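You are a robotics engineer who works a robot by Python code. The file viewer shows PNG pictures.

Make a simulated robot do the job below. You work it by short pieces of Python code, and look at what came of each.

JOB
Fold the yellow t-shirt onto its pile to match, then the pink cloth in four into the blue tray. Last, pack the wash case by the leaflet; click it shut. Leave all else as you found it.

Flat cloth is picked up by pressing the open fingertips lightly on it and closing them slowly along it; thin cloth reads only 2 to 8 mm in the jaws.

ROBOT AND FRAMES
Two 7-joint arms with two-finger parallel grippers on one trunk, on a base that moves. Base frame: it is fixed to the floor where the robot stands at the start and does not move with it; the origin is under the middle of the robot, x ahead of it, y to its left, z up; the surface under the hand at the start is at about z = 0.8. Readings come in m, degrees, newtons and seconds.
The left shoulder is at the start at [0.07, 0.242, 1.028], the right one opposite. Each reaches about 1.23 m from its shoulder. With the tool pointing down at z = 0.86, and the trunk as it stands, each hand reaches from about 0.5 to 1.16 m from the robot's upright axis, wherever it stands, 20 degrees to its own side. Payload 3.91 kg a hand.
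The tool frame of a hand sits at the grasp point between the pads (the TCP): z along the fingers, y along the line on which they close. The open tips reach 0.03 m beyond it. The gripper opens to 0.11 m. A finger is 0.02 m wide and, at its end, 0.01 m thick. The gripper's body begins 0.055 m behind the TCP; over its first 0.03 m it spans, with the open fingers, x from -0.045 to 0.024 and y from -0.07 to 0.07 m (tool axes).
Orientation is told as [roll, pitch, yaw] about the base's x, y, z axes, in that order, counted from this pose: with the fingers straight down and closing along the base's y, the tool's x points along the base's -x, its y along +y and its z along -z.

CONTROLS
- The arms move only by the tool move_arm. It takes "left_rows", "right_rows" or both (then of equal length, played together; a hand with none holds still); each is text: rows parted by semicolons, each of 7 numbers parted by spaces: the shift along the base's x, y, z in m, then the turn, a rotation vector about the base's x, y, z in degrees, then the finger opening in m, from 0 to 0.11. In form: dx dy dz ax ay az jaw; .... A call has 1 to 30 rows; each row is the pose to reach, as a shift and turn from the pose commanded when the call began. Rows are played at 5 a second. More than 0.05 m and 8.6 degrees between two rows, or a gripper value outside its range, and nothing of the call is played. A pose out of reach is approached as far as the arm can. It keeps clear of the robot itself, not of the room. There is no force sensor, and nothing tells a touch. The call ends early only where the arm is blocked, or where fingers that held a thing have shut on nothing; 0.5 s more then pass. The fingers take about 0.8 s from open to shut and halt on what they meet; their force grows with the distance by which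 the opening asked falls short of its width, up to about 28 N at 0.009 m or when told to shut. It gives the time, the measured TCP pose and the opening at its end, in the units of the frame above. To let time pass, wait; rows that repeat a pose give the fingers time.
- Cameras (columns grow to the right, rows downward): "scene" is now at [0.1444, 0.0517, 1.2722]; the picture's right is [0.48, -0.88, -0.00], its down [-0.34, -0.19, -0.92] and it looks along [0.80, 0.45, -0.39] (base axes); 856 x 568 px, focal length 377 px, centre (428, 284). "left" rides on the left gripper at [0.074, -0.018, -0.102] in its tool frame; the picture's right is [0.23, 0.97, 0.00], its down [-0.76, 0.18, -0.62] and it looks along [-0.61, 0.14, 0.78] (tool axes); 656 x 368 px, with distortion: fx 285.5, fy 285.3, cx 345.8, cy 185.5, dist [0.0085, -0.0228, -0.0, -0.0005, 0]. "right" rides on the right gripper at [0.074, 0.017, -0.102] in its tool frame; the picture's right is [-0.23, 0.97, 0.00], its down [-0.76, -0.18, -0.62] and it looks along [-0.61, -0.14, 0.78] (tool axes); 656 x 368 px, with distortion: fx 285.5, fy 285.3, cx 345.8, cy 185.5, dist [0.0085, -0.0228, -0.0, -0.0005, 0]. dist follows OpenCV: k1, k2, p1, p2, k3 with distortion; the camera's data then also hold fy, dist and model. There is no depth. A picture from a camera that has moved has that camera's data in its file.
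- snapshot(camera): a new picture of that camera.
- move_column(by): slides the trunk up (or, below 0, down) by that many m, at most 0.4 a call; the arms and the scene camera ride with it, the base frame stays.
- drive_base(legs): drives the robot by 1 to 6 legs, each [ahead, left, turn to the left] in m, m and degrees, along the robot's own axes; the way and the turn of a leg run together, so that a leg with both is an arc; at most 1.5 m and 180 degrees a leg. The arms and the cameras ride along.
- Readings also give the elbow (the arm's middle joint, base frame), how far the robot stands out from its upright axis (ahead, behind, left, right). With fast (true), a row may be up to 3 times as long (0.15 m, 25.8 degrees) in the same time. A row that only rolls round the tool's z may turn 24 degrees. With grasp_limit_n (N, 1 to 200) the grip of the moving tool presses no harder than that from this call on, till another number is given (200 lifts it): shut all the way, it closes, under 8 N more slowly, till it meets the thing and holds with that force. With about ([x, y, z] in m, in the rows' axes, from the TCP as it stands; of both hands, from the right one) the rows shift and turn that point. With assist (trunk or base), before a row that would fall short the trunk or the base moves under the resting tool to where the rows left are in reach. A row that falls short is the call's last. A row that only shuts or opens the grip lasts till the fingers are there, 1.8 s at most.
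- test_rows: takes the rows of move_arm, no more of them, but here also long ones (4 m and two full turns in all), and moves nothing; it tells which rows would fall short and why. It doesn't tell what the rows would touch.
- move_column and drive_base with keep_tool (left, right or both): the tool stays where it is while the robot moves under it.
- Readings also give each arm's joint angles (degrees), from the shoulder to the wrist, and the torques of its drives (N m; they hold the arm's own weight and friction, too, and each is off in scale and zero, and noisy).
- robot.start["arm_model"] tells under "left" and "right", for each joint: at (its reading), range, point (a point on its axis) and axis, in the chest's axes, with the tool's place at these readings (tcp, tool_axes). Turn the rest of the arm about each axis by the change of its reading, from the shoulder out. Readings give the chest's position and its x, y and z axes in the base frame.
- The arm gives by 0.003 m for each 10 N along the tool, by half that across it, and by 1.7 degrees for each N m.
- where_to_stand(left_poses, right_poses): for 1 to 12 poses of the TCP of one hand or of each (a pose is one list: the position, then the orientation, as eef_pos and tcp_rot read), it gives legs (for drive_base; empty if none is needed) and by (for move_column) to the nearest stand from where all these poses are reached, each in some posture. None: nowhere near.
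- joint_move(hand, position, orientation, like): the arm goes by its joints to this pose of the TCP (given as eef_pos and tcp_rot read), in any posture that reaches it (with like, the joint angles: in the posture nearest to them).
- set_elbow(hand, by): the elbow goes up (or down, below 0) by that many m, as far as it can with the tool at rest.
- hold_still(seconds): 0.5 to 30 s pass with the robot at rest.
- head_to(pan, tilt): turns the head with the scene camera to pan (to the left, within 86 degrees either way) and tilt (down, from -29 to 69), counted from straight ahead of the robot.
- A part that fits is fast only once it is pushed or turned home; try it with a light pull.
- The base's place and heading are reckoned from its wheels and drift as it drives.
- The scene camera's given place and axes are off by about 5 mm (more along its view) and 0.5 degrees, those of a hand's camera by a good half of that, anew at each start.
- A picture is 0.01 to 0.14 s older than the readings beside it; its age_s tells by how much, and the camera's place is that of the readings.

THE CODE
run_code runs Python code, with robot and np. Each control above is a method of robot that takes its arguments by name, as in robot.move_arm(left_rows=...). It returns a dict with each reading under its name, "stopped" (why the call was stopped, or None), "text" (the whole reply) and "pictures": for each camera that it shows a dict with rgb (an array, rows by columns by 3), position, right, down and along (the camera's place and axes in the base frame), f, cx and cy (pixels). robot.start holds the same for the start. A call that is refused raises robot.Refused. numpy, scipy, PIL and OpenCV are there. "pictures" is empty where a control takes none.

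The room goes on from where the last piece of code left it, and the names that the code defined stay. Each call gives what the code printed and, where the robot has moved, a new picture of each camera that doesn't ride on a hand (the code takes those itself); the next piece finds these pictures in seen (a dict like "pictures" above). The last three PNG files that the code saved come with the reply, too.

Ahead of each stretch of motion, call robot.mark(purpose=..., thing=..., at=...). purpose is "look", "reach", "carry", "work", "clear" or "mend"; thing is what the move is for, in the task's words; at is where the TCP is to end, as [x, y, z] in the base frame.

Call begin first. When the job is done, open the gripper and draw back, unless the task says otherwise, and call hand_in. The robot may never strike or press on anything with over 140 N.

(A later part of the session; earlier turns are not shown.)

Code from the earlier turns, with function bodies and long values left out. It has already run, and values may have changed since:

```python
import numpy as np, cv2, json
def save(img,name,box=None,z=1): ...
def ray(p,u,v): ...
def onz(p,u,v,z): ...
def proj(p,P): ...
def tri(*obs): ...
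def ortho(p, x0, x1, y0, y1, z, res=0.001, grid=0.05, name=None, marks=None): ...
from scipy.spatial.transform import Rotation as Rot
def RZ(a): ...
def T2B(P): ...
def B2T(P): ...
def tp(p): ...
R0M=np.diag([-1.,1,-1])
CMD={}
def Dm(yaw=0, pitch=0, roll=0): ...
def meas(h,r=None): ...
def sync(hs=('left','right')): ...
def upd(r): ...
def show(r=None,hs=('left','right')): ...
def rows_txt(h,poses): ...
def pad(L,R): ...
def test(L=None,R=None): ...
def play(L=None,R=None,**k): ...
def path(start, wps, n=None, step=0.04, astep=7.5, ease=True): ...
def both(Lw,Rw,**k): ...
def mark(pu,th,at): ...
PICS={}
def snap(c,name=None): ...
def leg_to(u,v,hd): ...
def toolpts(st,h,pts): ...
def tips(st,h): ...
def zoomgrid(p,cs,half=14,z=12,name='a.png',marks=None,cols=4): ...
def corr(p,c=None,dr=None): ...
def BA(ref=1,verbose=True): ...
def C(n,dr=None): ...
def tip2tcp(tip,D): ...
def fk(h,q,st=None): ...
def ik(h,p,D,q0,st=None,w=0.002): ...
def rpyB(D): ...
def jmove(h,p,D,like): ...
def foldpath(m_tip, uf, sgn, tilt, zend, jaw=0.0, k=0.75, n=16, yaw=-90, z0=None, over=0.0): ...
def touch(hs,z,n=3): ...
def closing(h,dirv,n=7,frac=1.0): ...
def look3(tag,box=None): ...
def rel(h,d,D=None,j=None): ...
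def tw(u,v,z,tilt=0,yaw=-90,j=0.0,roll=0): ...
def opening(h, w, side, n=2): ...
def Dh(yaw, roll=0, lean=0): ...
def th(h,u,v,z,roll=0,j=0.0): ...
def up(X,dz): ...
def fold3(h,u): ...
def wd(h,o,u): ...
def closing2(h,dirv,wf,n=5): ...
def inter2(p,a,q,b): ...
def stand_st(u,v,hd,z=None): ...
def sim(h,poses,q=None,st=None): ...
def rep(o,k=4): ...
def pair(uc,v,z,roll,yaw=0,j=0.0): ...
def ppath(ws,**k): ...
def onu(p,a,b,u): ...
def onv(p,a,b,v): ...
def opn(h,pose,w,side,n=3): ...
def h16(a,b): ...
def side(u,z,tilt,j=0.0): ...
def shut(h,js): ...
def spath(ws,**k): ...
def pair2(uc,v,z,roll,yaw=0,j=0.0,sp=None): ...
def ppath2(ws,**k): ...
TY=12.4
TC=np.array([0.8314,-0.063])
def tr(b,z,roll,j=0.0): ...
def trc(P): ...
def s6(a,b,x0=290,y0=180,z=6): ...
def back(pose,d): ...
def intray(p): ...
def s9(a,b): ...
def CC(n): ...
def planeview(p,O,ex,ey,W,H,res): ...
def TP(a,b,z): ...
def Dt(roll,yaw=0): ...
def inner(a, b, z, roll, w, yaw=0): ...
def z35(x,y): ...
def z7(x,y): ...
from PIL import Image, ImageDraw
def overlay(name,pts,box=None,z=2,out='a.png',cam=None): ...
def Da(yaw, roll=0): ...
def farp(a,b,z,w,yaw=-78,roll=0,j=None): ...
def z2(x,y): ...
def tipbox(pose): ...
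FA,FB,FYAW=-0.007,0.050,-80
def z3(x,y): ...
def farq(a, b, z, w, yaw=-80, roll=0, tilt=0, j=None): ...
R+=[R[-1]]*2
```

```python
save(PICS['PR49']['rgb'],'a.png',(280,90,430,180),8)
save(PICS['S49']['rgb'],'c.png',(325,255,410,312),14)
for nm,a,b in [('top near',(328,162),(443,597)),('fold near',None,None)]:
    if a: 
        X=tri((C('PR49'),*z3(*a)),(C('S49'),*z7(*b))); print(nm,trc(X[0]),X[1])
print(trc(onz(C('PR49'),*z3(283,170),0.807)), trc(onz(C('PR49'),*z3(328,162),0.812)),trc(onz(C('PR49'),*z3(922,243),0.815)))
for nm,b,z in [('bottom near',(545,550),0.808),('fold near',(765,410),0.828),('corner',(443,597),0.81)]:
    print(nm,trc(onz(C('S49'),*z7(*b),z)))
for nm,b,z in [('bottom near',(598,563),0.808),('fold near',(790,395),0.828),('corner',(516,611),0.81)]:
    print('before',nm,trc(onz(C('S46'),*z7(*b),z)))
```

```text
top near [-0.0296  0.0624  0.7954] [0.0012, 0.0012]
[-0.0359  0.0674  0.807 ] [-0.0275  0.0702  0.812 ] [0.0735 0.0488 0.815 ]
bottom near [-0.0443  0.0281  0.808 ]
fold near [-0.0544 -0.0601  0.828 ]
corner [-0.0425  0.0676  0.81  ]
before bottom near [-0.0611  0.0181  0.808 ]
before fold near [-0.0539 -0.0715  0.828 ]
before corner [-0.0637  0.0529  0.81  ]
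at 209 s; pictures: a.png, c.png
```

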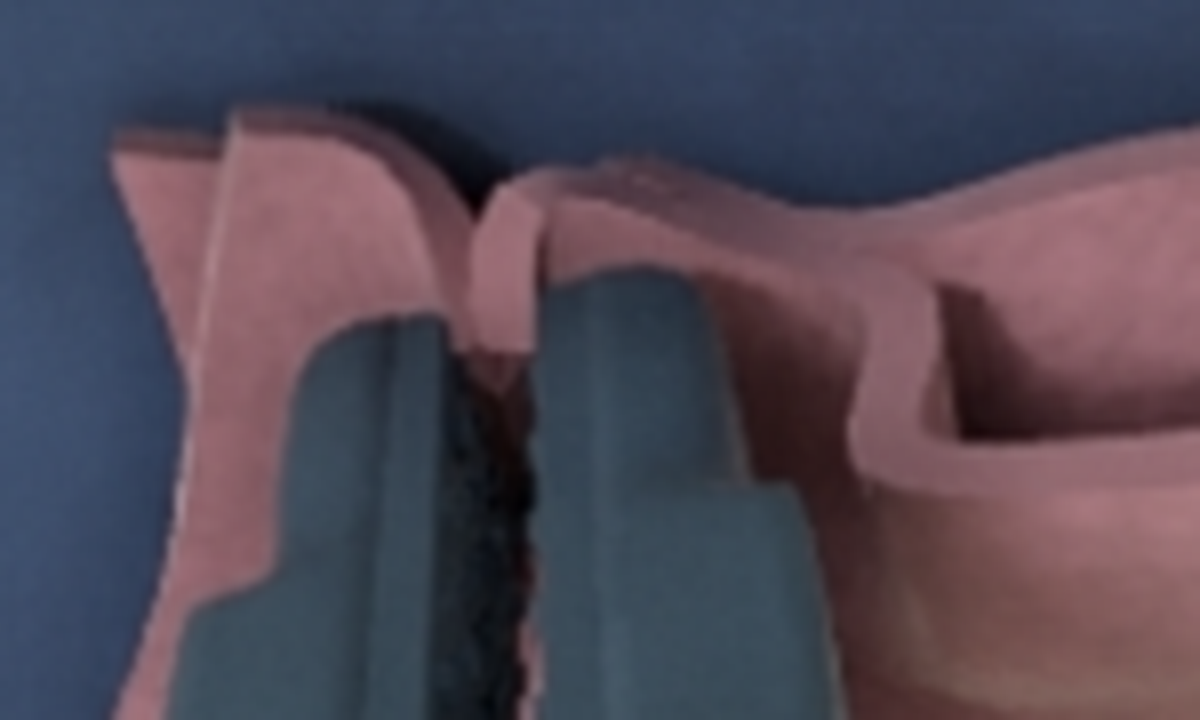

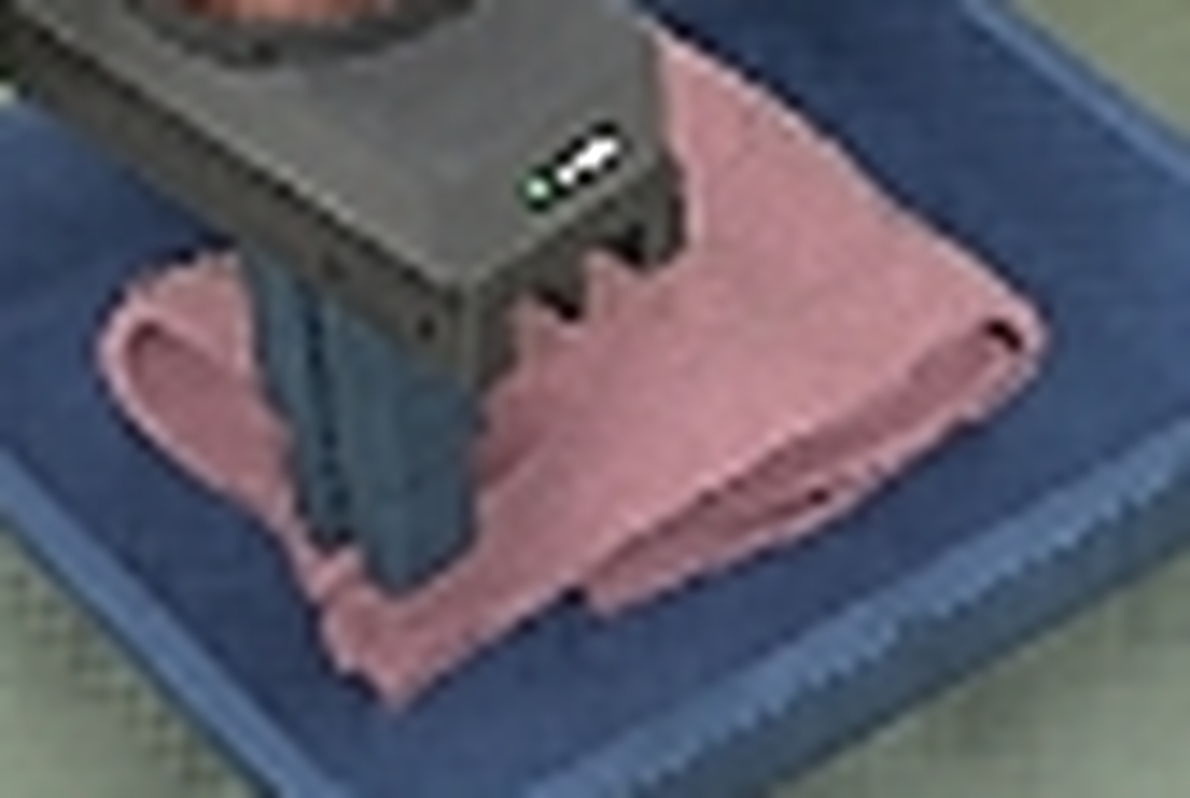

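```python
def gq(a,b,z,roll=0,yaw=-80,j=0.0):
    D=Da(yaw,roll); M=D.as_matrix()@R0M
    return (TP(a,b,z)-0.03*M[:,2],D,j)
R=path(CMD['right'],[gq(-0.0125,0.047,0.826),gq(-0.0125,0.034,0.846,-4)],n=6)
if test(None,R):
    mark('mend','pink cloth: lay the top half back edge to edge',R[-1][0]); play(None,R)
show(hs=('right',))
snap('right','PR50'); save(PICS['PR50']['rgb'],'a.png',(200,50,600,280),3)
snap('scene','S50'); save(PICS['S50']['rgb'],'c.png',(290,220,440,340),7)
```

```text
test: every row is in reach
t 210.4 stopped None base [-0.0015, 0.2162, -18.1] chest [0.0103, 0.2154, 1.2274]
right p [ 0.8131 -0.0348  0.8753] err mm [ 0.8 -0.3 -0.6] rpy [  1.    4.3 -67.9] dang 0.6 jaw 0.0042
   q [86.0, 13.6, -101.1, 81.8, -88.9, 74.7, -70.1] tq [52.84, 1.08, 15.94, 1.22, 0.41, -0.34, -0.08] elbow [ 0.422 -0.352  1.184]
at 210 s; pictures: scene, a.png, c.png
```

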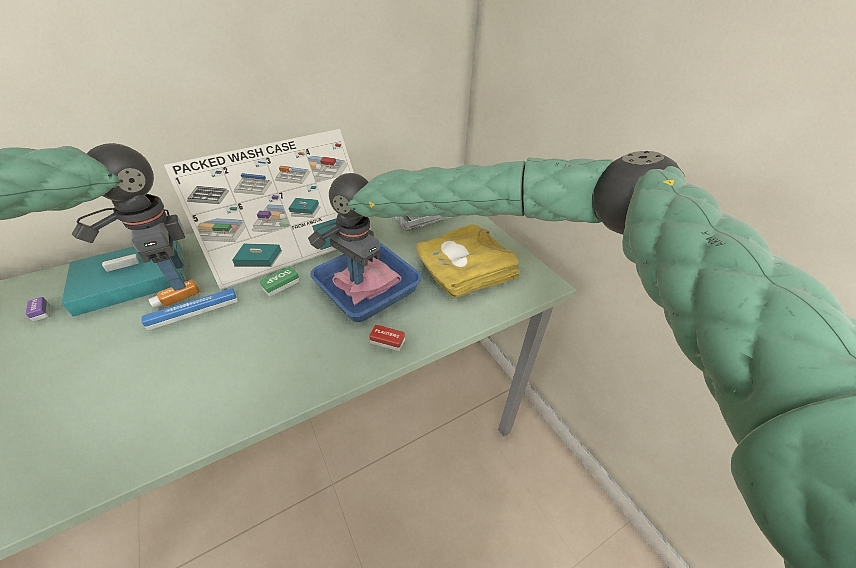

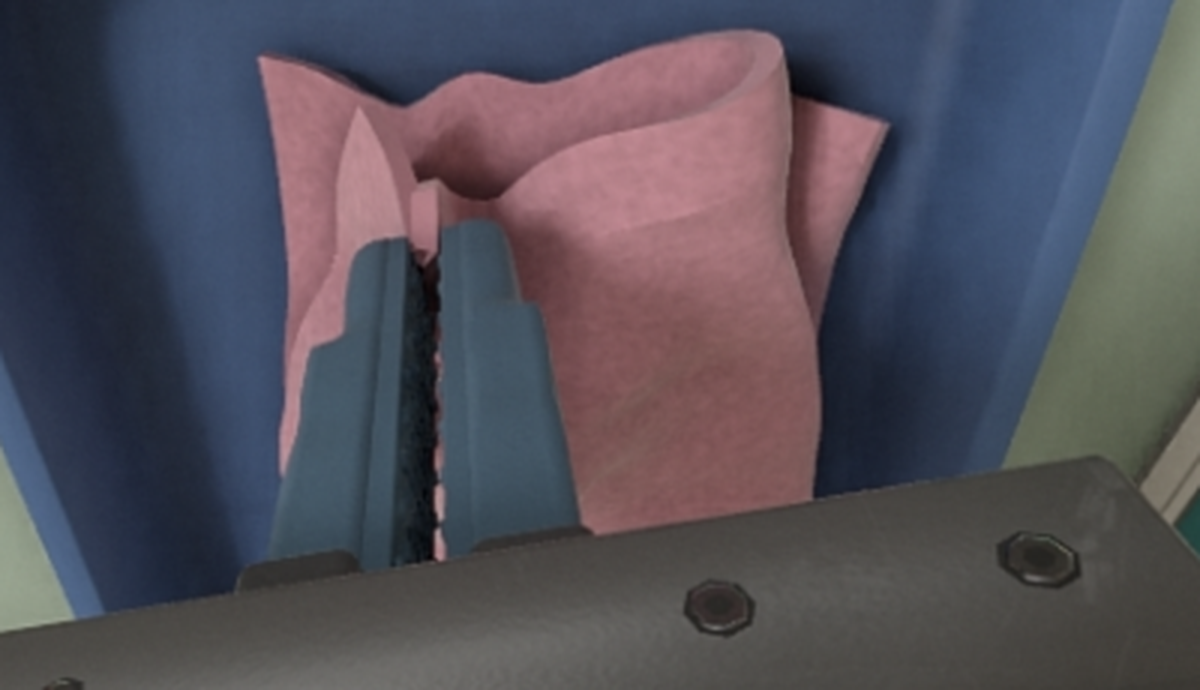

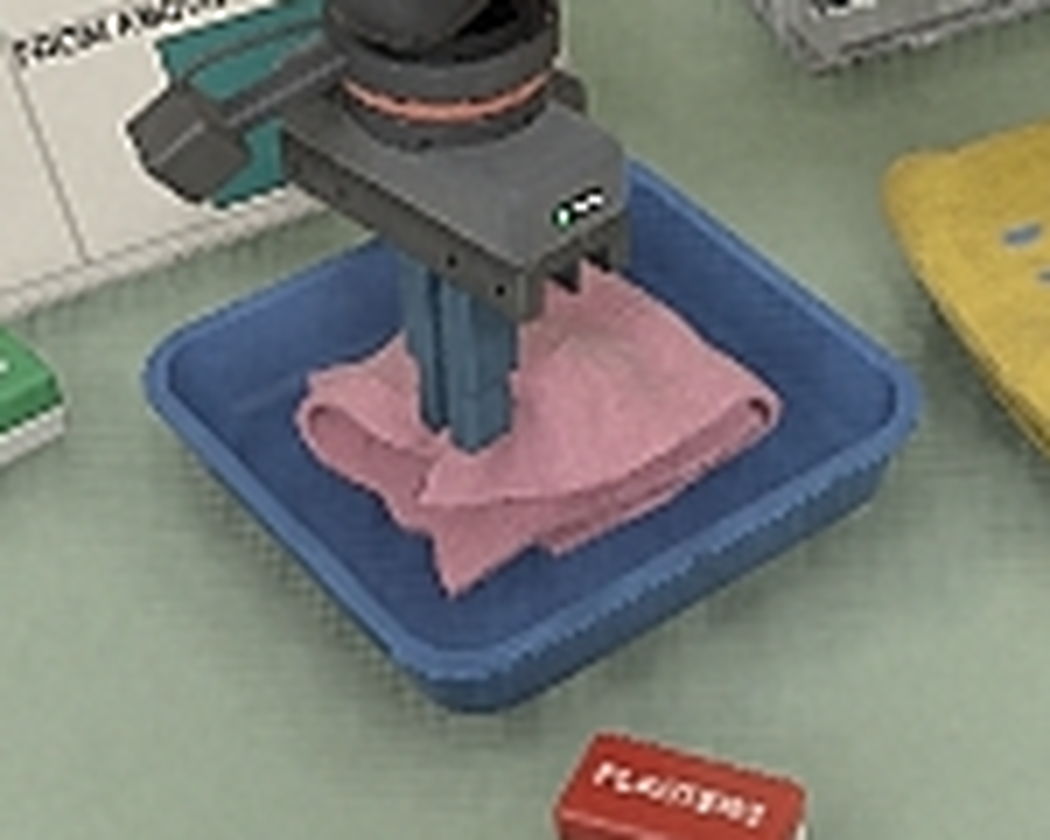

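```python
for nm,a,b in [('2nd near',(260,56),(452,598)),('top near',(360,107),(420,502)),('top far loop',(775,45),(297,415)),('bottom far',(888,124),(308,378))]:
    X=tri((C('PR50'),*z3(*a)),(C('S50'),*z7(*b))); print(nm,trc(X[0]),X[1])
for nm,b,z in [('bottom near',(556,553),0.808),('fold near',(780,405),0.828),('corner',(452,598),0.81)]:
    print(nm,trc(onz(C('S50'),*z7(*b),z)))
print(trc(onz(C('PR50'),*z3(260,56),0.807)),trc(onz(C('PR50'),*z3(888,124),0.815)))
save(PICS['S50']['rgb'],'c.png',(325,250,410,312),14)
```

```text
2nd near [-0.0432  0.0649  0.8082] [0.0001, 0.0001]
top near [-0.0224  0.0606  0.8346] [0.0004, 0.0004]
top far loop [0.0484 0.0655 0.8283] [0.0003, 0.0003]
bottom far [0.0769 0.0467 0.8158] [0.0, 0.0]
bottom near [-0.0479  0.0261  0.808 ]
fold near [-0.0557 -0.0656  0.828 ]
corner [-0.0448  0.0656  0.81  ]
[-0.0434  0.0647  0.807 ] [0.0773 0.0464 0.815 ]
at 210 s; pictures: c.png
```

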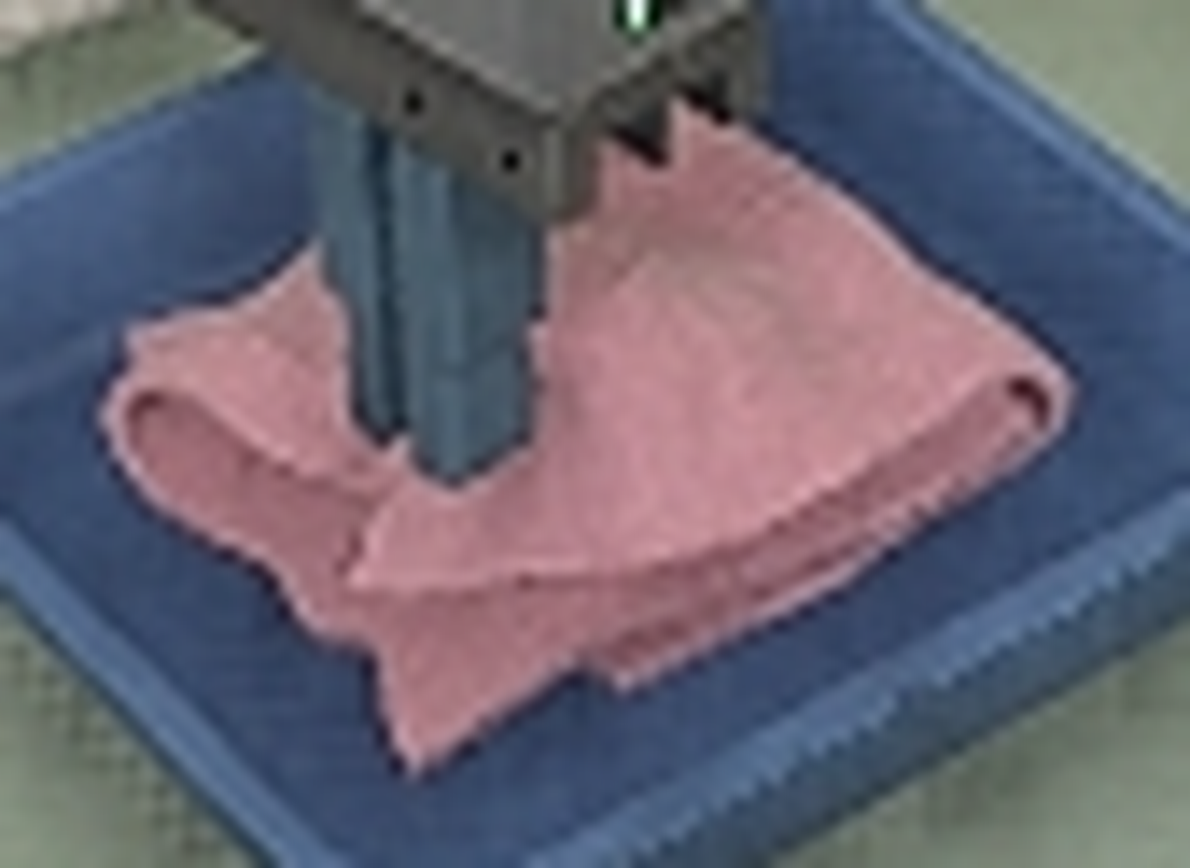

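```python
GA,GB=-0.024,0.044
R=path(CMD['right'],[gq(GA+0.003,GB-0.002,0.828,-1),gq(GA,GB,0.8125,0)],n=6)
R+=[farq(GA+0.003,GB,0.8120,0.015,tilt=0.5),farq(GA+0.004,GB,0.8120,0.021,tilt=0.5),farq(GA+0.005,GB,0.8120,0.027,tilt=0.5),farq(GA+0.005,GB,0.8120,0.027,tilt=0.5)]
R+=path(R[-1],[farq(GA+0.005,GB+0.002,0.838,0.027)],n=3)
if test(None,R): play(None,R)
show(hs=('right',))
snap('right','PR51'); save(PICS['PR51']['rgb'],'a.png',(200,50,600,280),3)
snap('scene','S51'); save(PICS['S51']['rgb'],'c.png',(290,220,440,340),7)
```

```text
test: every row is in reach
t 213.6 stopped None base [-0.0015, 0.2162, -18.1] chest [0.0104, 0.2155, 1.2289]
right p [ 0.7905 -0.0275  0.8671] err mm [ 0.  -0.2 -0.9] rpy [  0.5   0.1 -67.9] dang 0.6 jaw 0.027
   q [87.1, 13.8, -103.8, 86.2, -92.6, 74.4, -65.1] tq [52.35, 1.35, 16.19, -1.41, 0.23, 0.35, -0.07] elbow [ 0.42  -0.354  1.194]
at 214 s; pictures: scene, a.png, c.png
```

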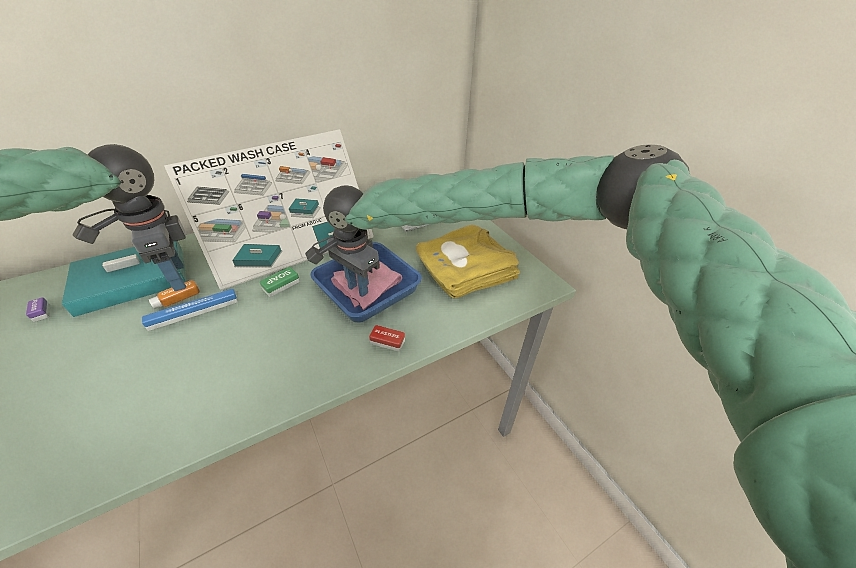

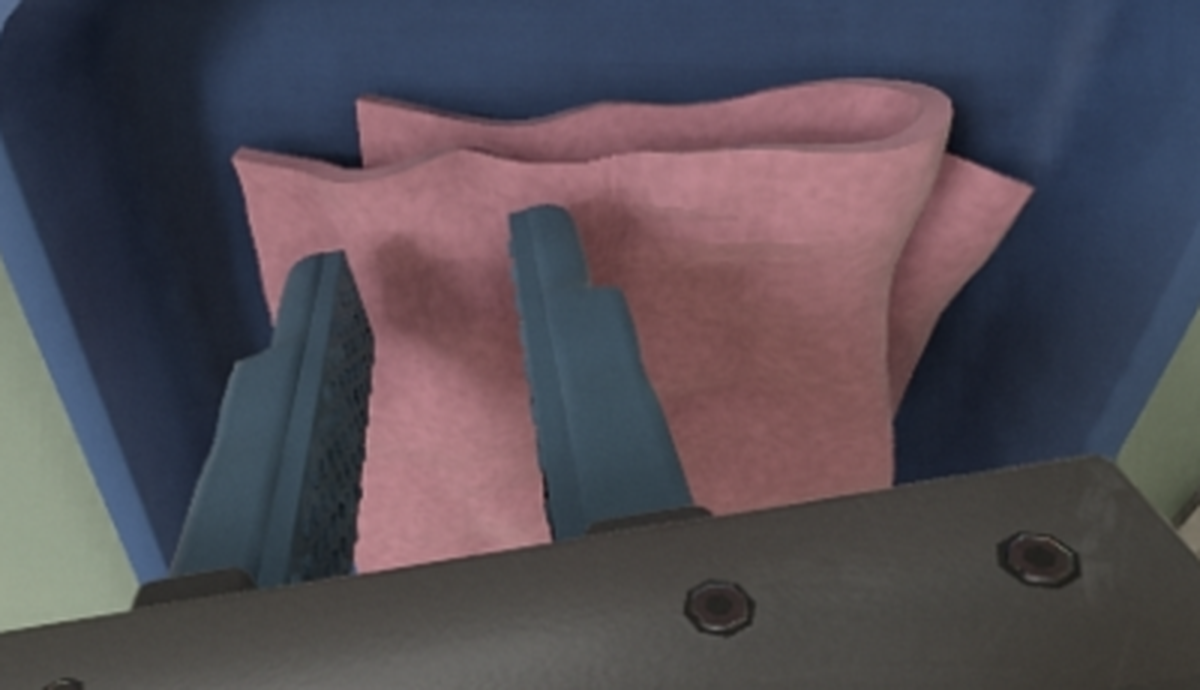

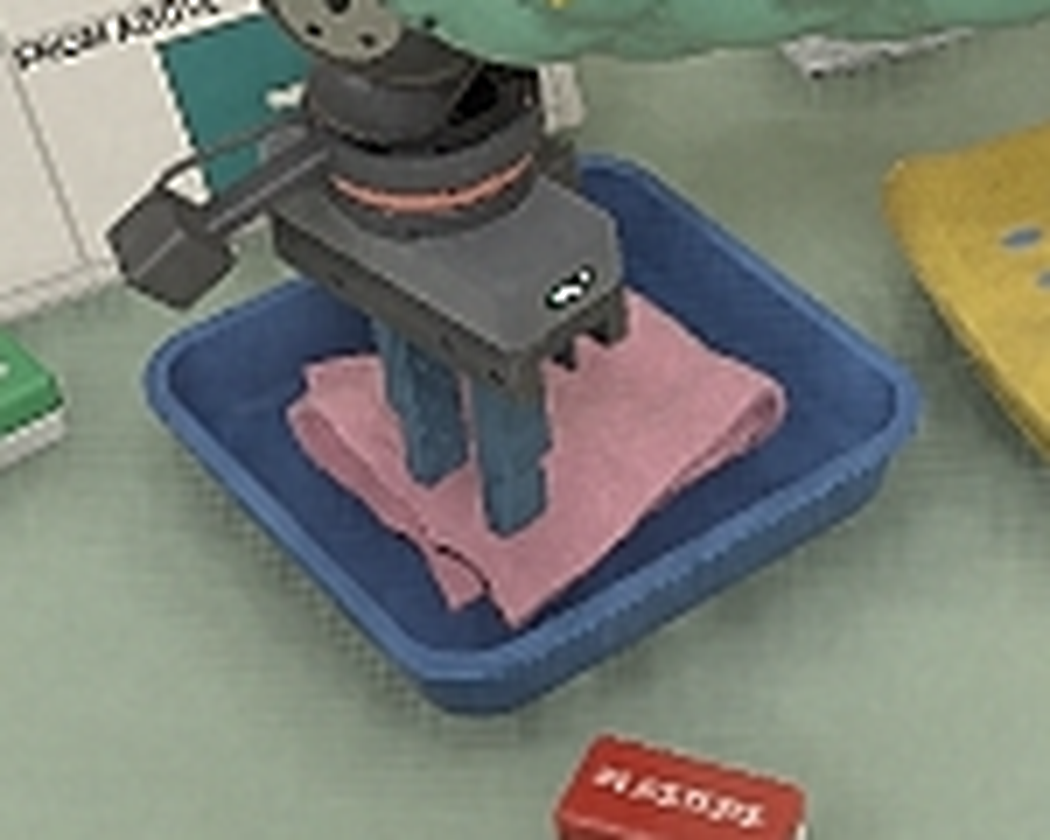

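```python
for nm,a,b in [('2nd near',(358,98),(455,609)),('top near',(235,155),(517,626)),('top far loop',(948,100),(287,418)),('bottom far',(1033,190),(304,370))]:
    X=tri((C('PR51'),*z3(*a)),(C('S51'),*z7(*b))); print(nm,trc(X[0]),X[1])
for a,z in [((358,98),0.808),((500,123),0.808),((600,103),0.808),((700,100),0.808),((850,80),0.812),((350,175),0.813),((465,152),0.813),((580,162),0.813),((700,150),0.82)]:
    print(a,trc(onz(C('PR51'),*z3(*a),z)))
print('fold near',trc(onz(C('S51'),*z7(787,400),0.828)))
save(PICS['S51']['rgb'],'c.png',(325,250,410,315),14)
```

```text
2nd near [-0.0444  0.0651  0.8054] [0.0002, 0.0002]
top near [-0.0688  0.0568  0.8103] [0.0009, 0.0009]
top far loop [0.0596 0.0641 0.8204] [0.0007, 0.0007]
bottom far [0.0845 0.0435 0.815 ] [0.0007, 0.0007]
(358, 98) [-0.0441  0.0662  0.808 ]
(500, 123) [-0.0178  0.0598  0.808 ]
(600, 103) [0.0011 0.0624 0.808 ]
(700, 100) [0.0198 0.0617 0.808 ]
(850, 80) [0.0454 0.065  0.812 ]
(350, 175) [-0.0469  0.0534  0.813 ]
(465, 152) [-0.0247  0.0565  0.813 ]
(580, 162) [-0.003   0.0531  0.813 ]
(700, 150) [0.0174 0.0569 0.82  ]
fold near [-0.0539 -0.0702  0.828 ]
at 214 s; pictures: c.png
```

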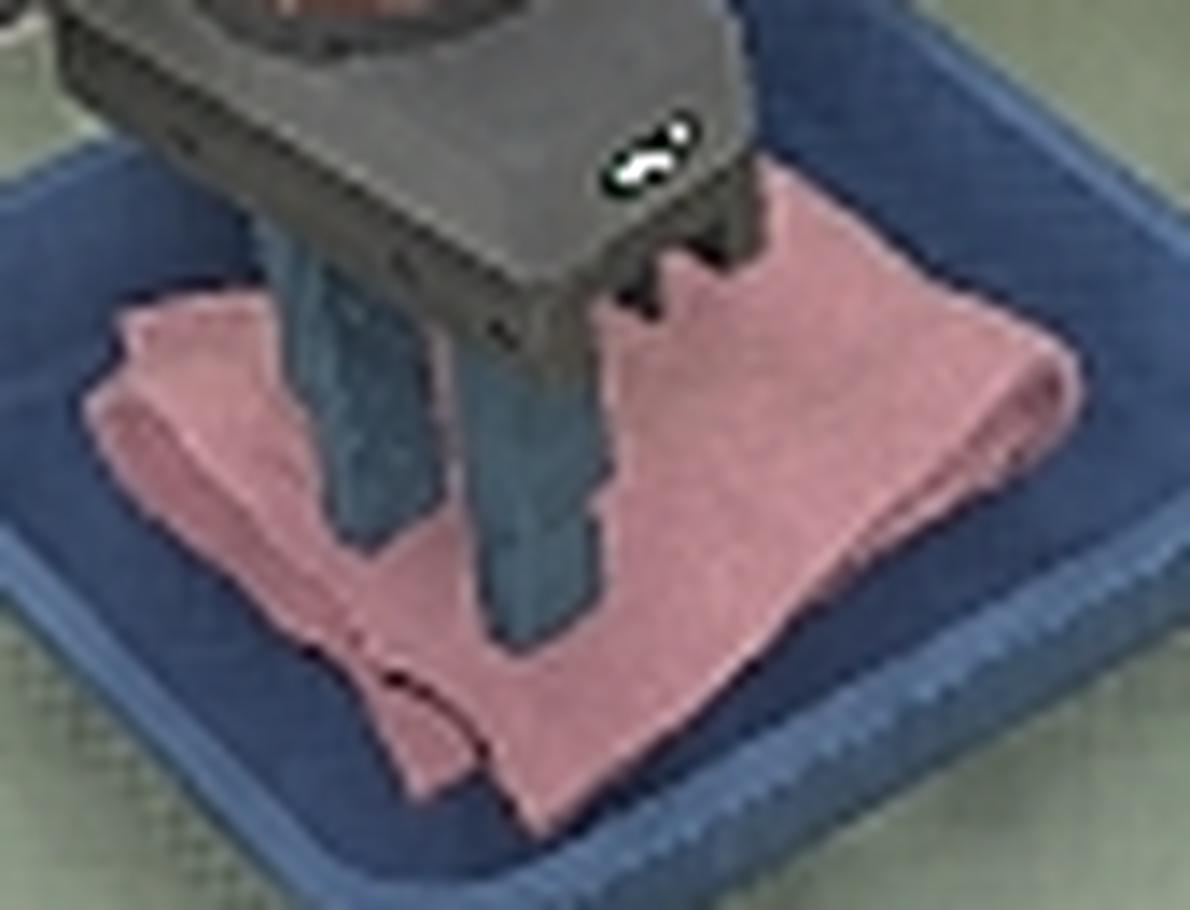

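```python
import cv2
def trayview(name,z,res=0.0002,half=0.11):
    p=C(name); n=int(2*half/res)
    aa=half-(np.arange(n)+0.5)*res; bb=half-(np.arange(n)+0.5)*res
    Ag,Bg=np.meshgrid(aa,bb,indexing='ij')
    c,s=np.cos(np.radians(TY)),np.sin(np.radians(TY))
    P=np.stack([TC[0]+Ag*c-Bg*s,TC[1]+Ag*s+Bg*c,np.full_like(Ag,z)],-1).reshape(-1,3)
    q=np.array(proj(p,P)); q=q.reshape(n,n,2).astype(np.float32)
    im=cv2.remap(PICS[name]['rgb'],q[...,0],q[...,1],cv2.INTER_CUBIC)
    im=Image.fromarray(im); d=ImageDraw.Draw(im)
    for t in np.arange(-0.1,0.101,0.02):
        k=(half-t)/res
        d.line([k,0,k,n],fill=(255,255,0),width=1) ; d.line([0,k,n,k],fill=(255,255,0),width=1)
        d.text((k+2,2),'b%.2f'%t,fill=(255,255,255)); d.text((2,k+2),'a%.2f'%t,fill=(255,255,255))
    return im
trayview('PR51',0.814,0.00025).save('a.png'); trayview('S51',0.816,0.00025).save('b.png'); trayview('PL42',0.815,0.00025).save('c.png')
```

```text
at 214 s; pictures: a.png, b.png, c.png
```

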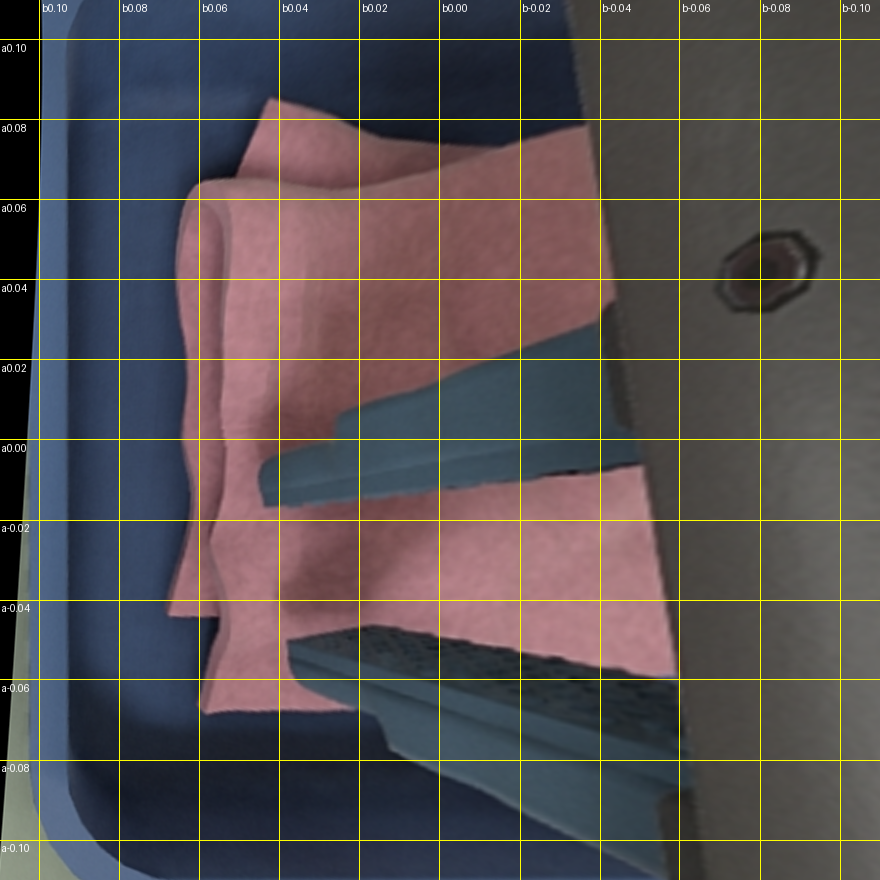

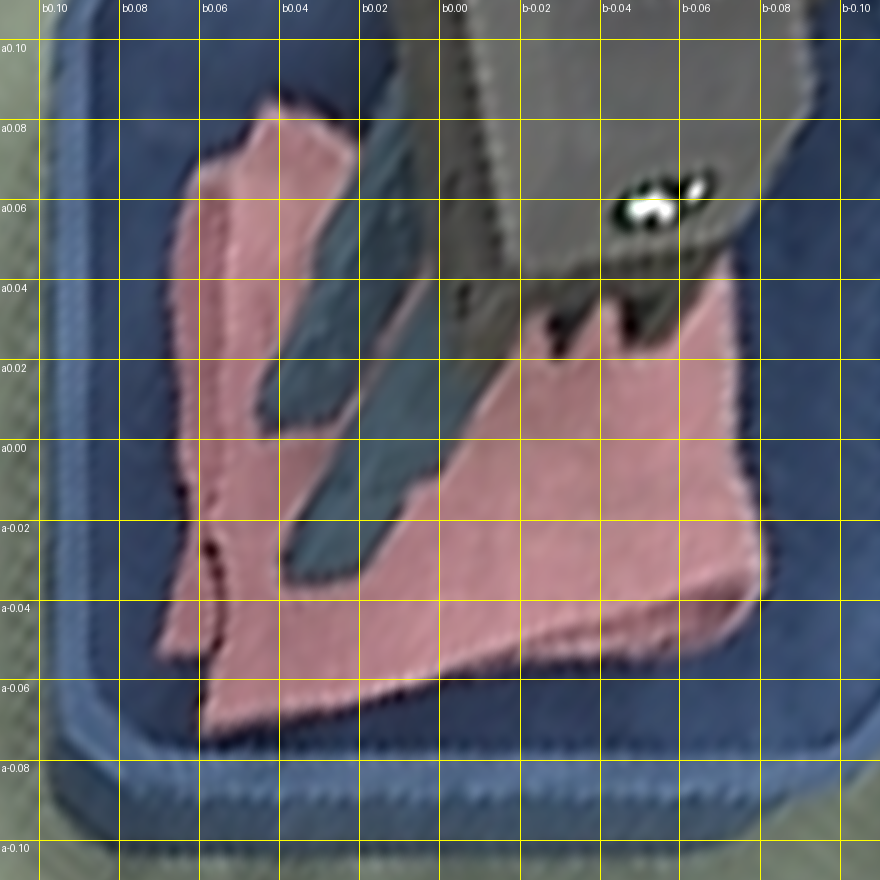

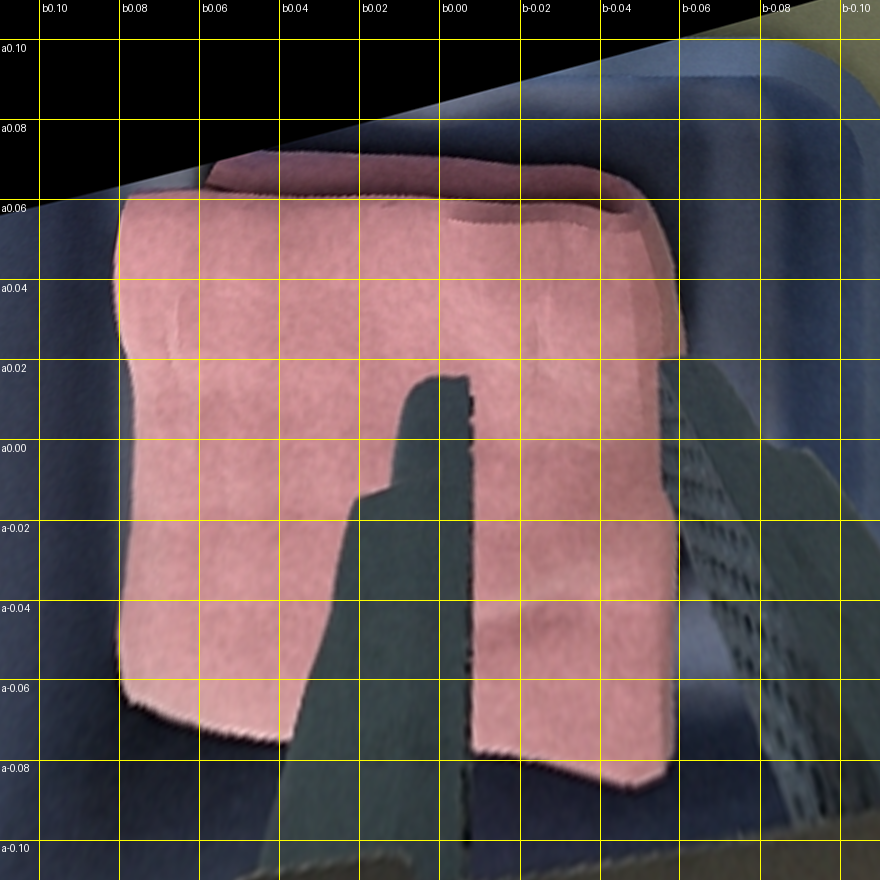

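```python
A0,B0,W0=-0.008,0.027,0.039
R=path(CMD['right'],[inner(A0,B0,0.842,11,W0,yaw=-8),inner(A0,B0,0.826,11,W0,yaw=0),inner(A0,B0,0.8145,11,W0)],n=15)
print(len(R)); rep(sim('right',R))
for x in R: print(np.round([trc(P) for P in tipbox(x)],3)[[1,3,5,7]].tolist())
```

```text
15
   [  87.   13. -104.   85.  -92.   76.  -69.] 0.0 [ 0.429 -0.348  1.193]
   [  88.   10. -105.   82.  -92.   78.  -89.] 0.0 [ 0.444 -0.327  1.198]
   [  89.    8. -107.   80.  -93.   79. -117.] 0.0 [ 0.456 -0.308  1.209]
   [  90.    7. -109.   82.  -96.   78. -137.] 0.0 [ 0.459 -0.304  1.217]
   [  89.    7. -110.   81.  -97.   76. -142.] 0.0 [ 0.459 -0.303  1.204]
[[-0.004, 0.04, 0.838], [-0.008, 0.059, 0.838], [-0.05, 0.029, 0.838], [-0.054, 0.048, 0.838]]
[[0.0, 0.042, 0.838], [-0.005, 0.061, 0.838], [-0.046, 0.028, 0.838], [-0.052, 0.047, 0.838]]
[[0.004, 0.044, 0.838], [-0.003, 0.063, 0.837], [-0.041, 0.027, 0.839], [-0.048, 0.045, 0.838]]
[[0.008, 0.048, 0.837], [-0.0, 0.065, 0.837], [-0.036, 0.025, 0.839], [-0.045, 0.043, 0.839]]
[[0.012, 0.051, 0.837], [0.001, 0.068, 0.836], [-0.031, 0.024, 0.84], [-0.042, 0.041, 0.839]]
[[0.015, 0.055, 0.836], [0.002, 0.07, 0.836], [-0.025, 0.022, 0.84], [-0.038, 0.038, 0.84]]
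[[0.016, 0.059, 0.836], [0.001, 0.073, 0.835], [-0.02, 0.02, 0.841], [-0.035, 0.034, 0.84]]
[[0.016, 0.063, 0.835], [-0.0, 0.075, 0.835], [-0.015, 0.019, 0.842], [-0.031, 0.03, 0.841]]
[[0.015, 0.066, 0.834], [-0.002, 0.076, 0.834], [-0.011, 0.018, 0.842], [-0.028, 0.027, 0.842]]
[[0.013, 0.069, 0.834], [-0.005, 0.076, 0.834], [-0.007, 0.017, 0.843], [-0.025, 0.024, 0.843]]
[[0.011, 0.071, 0.833], [-0.008, 0.076, 0.833], [-0.003, 0.016, 0.843], [-0.022, 0.021, 0.843]]
[[0.009, 0.073, 0.833], [-0.011, 0.076, 0.833], [-0.0, 0.016, 0.844], [-0.02, 0.019, 0.844]]
[[0.006, 0.074, 0.83], [-0.014, 0.076, 0.83], [0.001, 0.016, 0.841], [-0.019, 0.018, 0.841]]
[[0.003, 0.075, 0.82], [-0.017, 0.075, 0.82], [0.002, 0.017, 0.832], [-0.018, 0.017, 0.832]]
[[0.002, 0.075, 0.805], [-0.018, 0.075, 0.805], [0.002, 0.017, 0.816], [-0.018, 0.017, 0.816]]
at 214 s; pictures: none, as the robot has not moved
```

```python
R=path(CMD['right'],[inner(A0,B0,0.842,10,W0,yaw=-10),inner(A0,B0,0.830,10,W0,yaw=0)],n=13)
R+=[inner(A0,B0,z,10,W0) for z in (0.822,0.817,0.8145)]
if test(None,R):
    mark('mend','pink cloth: scoop both overhanging layers',R[-1][0]); play(None,R)
show(hs=('right',))
snap('right','PR52'); save(PICS['PR52']['rgb'],'a.png',(150,30,550,260),3)
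snap('scene','S52'); save(PICS['S52']['rgb'],'c.png',(290,220,440,340),7)
```

```text
test: every row is in reach
t 217.3 stopped None base [-0.0015, 0.2162, -18.1] chest [0.01, 0.2161, 1.229]
right p [ 0.813  -0.0151  0.8423] err mm [ 0.4 -0.6  1.6] rpy [-10.    0.2  11.9] dang 0.5 jaw 0.038
   q [88.3, 7.7, -108.9, 81.6, -97.5, 76.6, -141.7] tq [49.13, 0.29, 15.79, -0.19, -0.21, -0.25, 0.08] elbow [ 0.451 -0.307  1.202]
at 217 s; pictures: scene, a.png, c.png
```

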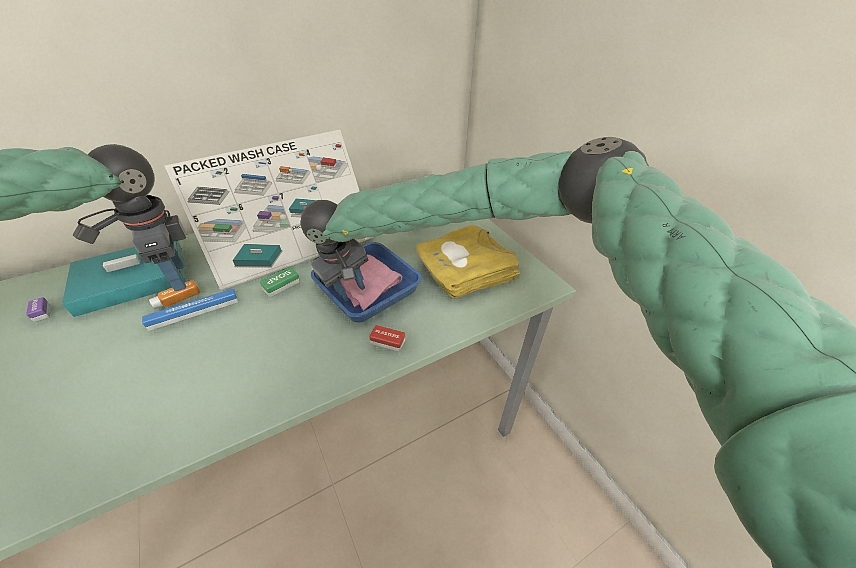

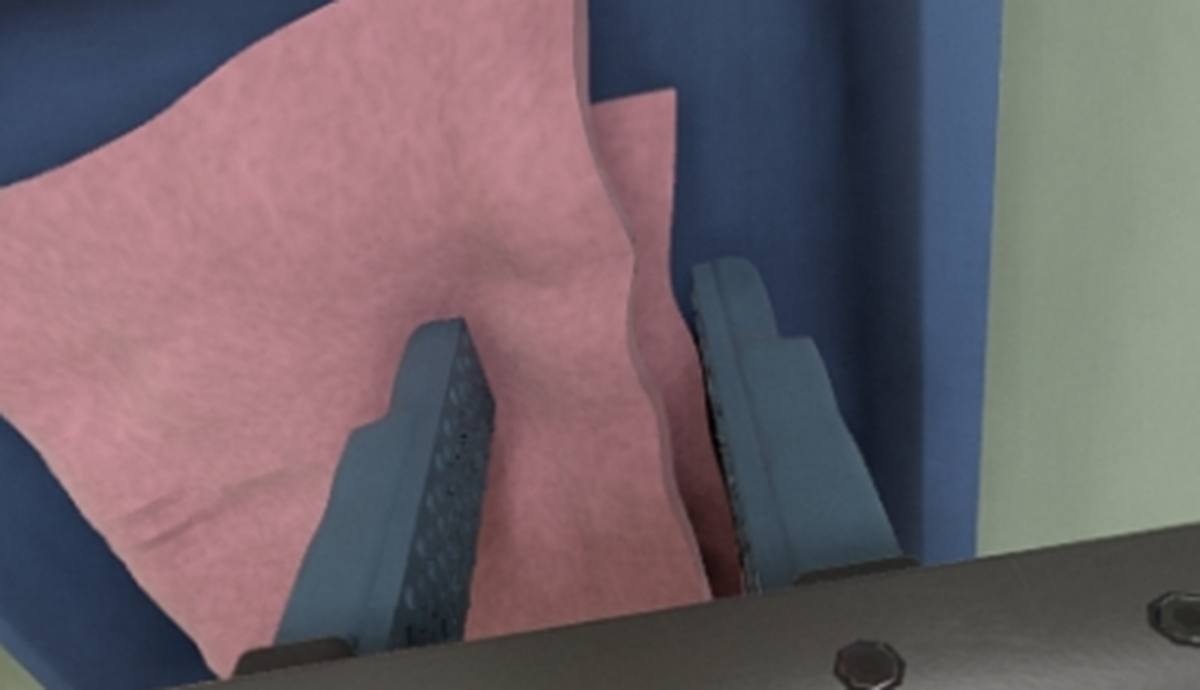

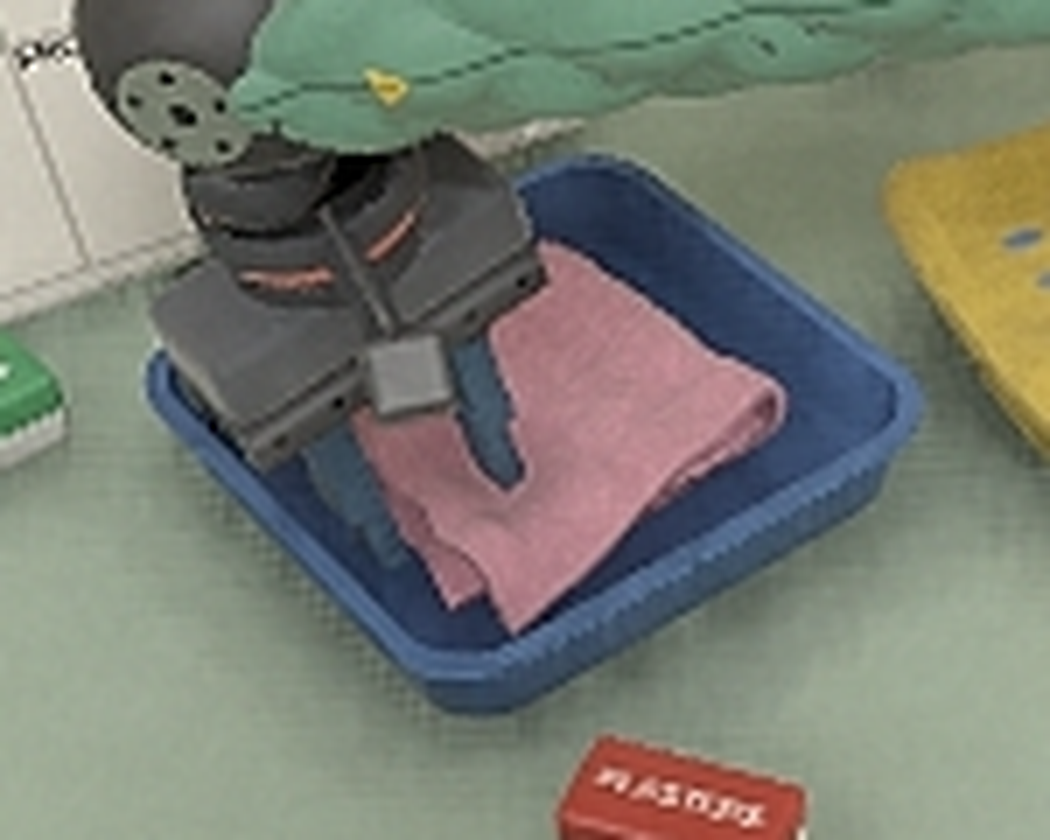

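```python
R=[inner(A0,B0,0.8142,14.8,0.038)]
if test(None,R): play(None,R)
show(hs=('right',))
p,D,j=meas('right'); print(np.round([trc(P) for P in tipbox((p,D,j))],4))
snap('right','PR53'); save(PICS['PR53']['rgb'],'a.png',(150,30,550,260),3)
```

```text
test: every row is in reach
t 217.9 stopped None base [-0.0015, 0.2162, -18.1] chest [0.0098, 0.2168, 1.2289]
right p [ 0.8123 -0.0126  0.8402] err mm [0.1 0.3 1.8] rpy [-14.5   0.   12. ] dang 0.5 jaw 0.038
   q [89.2, 6.3, -110.8, 81.8, -99.9, 78.0, -139.3] tq [46.81, 0.42, 10.26, -0.03, 0.35, 0.19, 0.03] elbow [ 0.459 -0.296  1.209]
[[ 0.0023  0.0641  0.8064]
 [ 0.0023  0.0738  0.8039]
 [-0.0177  0.0643  0.8064]
 [-0.0177  0.074   0.8039]
 [ 0.002   0.0274  0.8159]
 [ 0.002   0.0177  0.8184]
 [-0.018   0.0275  0.8159]
 [-0.018   0.0178  0.8184]]
at 218 s; pictures: scene, a.png
```

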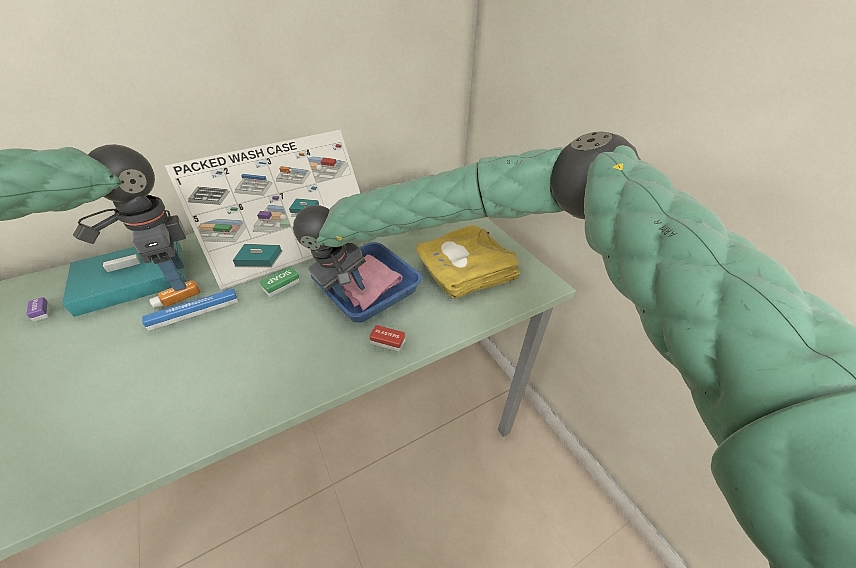

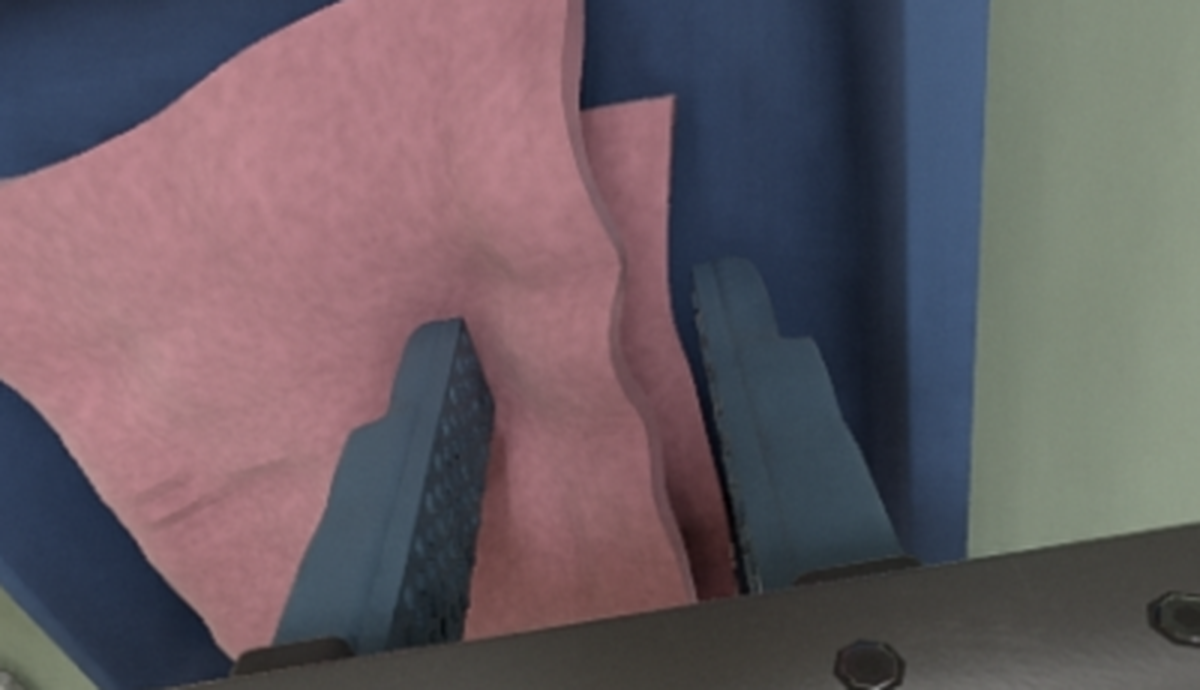

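```python
R=[inner(A0,B0,0.8140,16.5,0.033),inner(A0,B0,0.8140,19,0.028),inner(A0,B0,0.8140,21.5,0.023)]
if test(None,R): play(None,R)
show(hs=('right',))
p,D,j=meas('right'); print(np.round([trc(P) for P in tipbox((p,D,j))],4)[[0,1,4]])
snap('right','PR54'); save(PICS['PR54']['rgb'],'a.png',(150,30,550,260),3)
snap('scene','S54'); save(PICS['S54']['rgb'],'c.png',(290,220,440,340),7)
```

```text
test: every row is in reach
t 219.0 stopped None base [-0.0015, 0.2162, -18.1] chest [0.0096, 0.2166, 1.2289]
right p [ 0.8133 -0.0163  0.8396] err mm [0.2 0.9 1.9] rpy [-21.2   0.   12.2] dang 0.4 jaw 0.0228
   q [90.5, 4.3, -113.6, 81.8, -103.1, 80.5, -136.7] tq [49.07, 2.01, 11.69, -1.2, 0.29, 0.15, 0.3] elbow [ 0.467 -0.28   1.22 ]
[[0.0024 0.0493 0.8075]
 [0.0024 0.0586 0.8039]
 [0.0023 0.028  0.8158]]
at 220 s; pictures: scene, a.png, c.png
```

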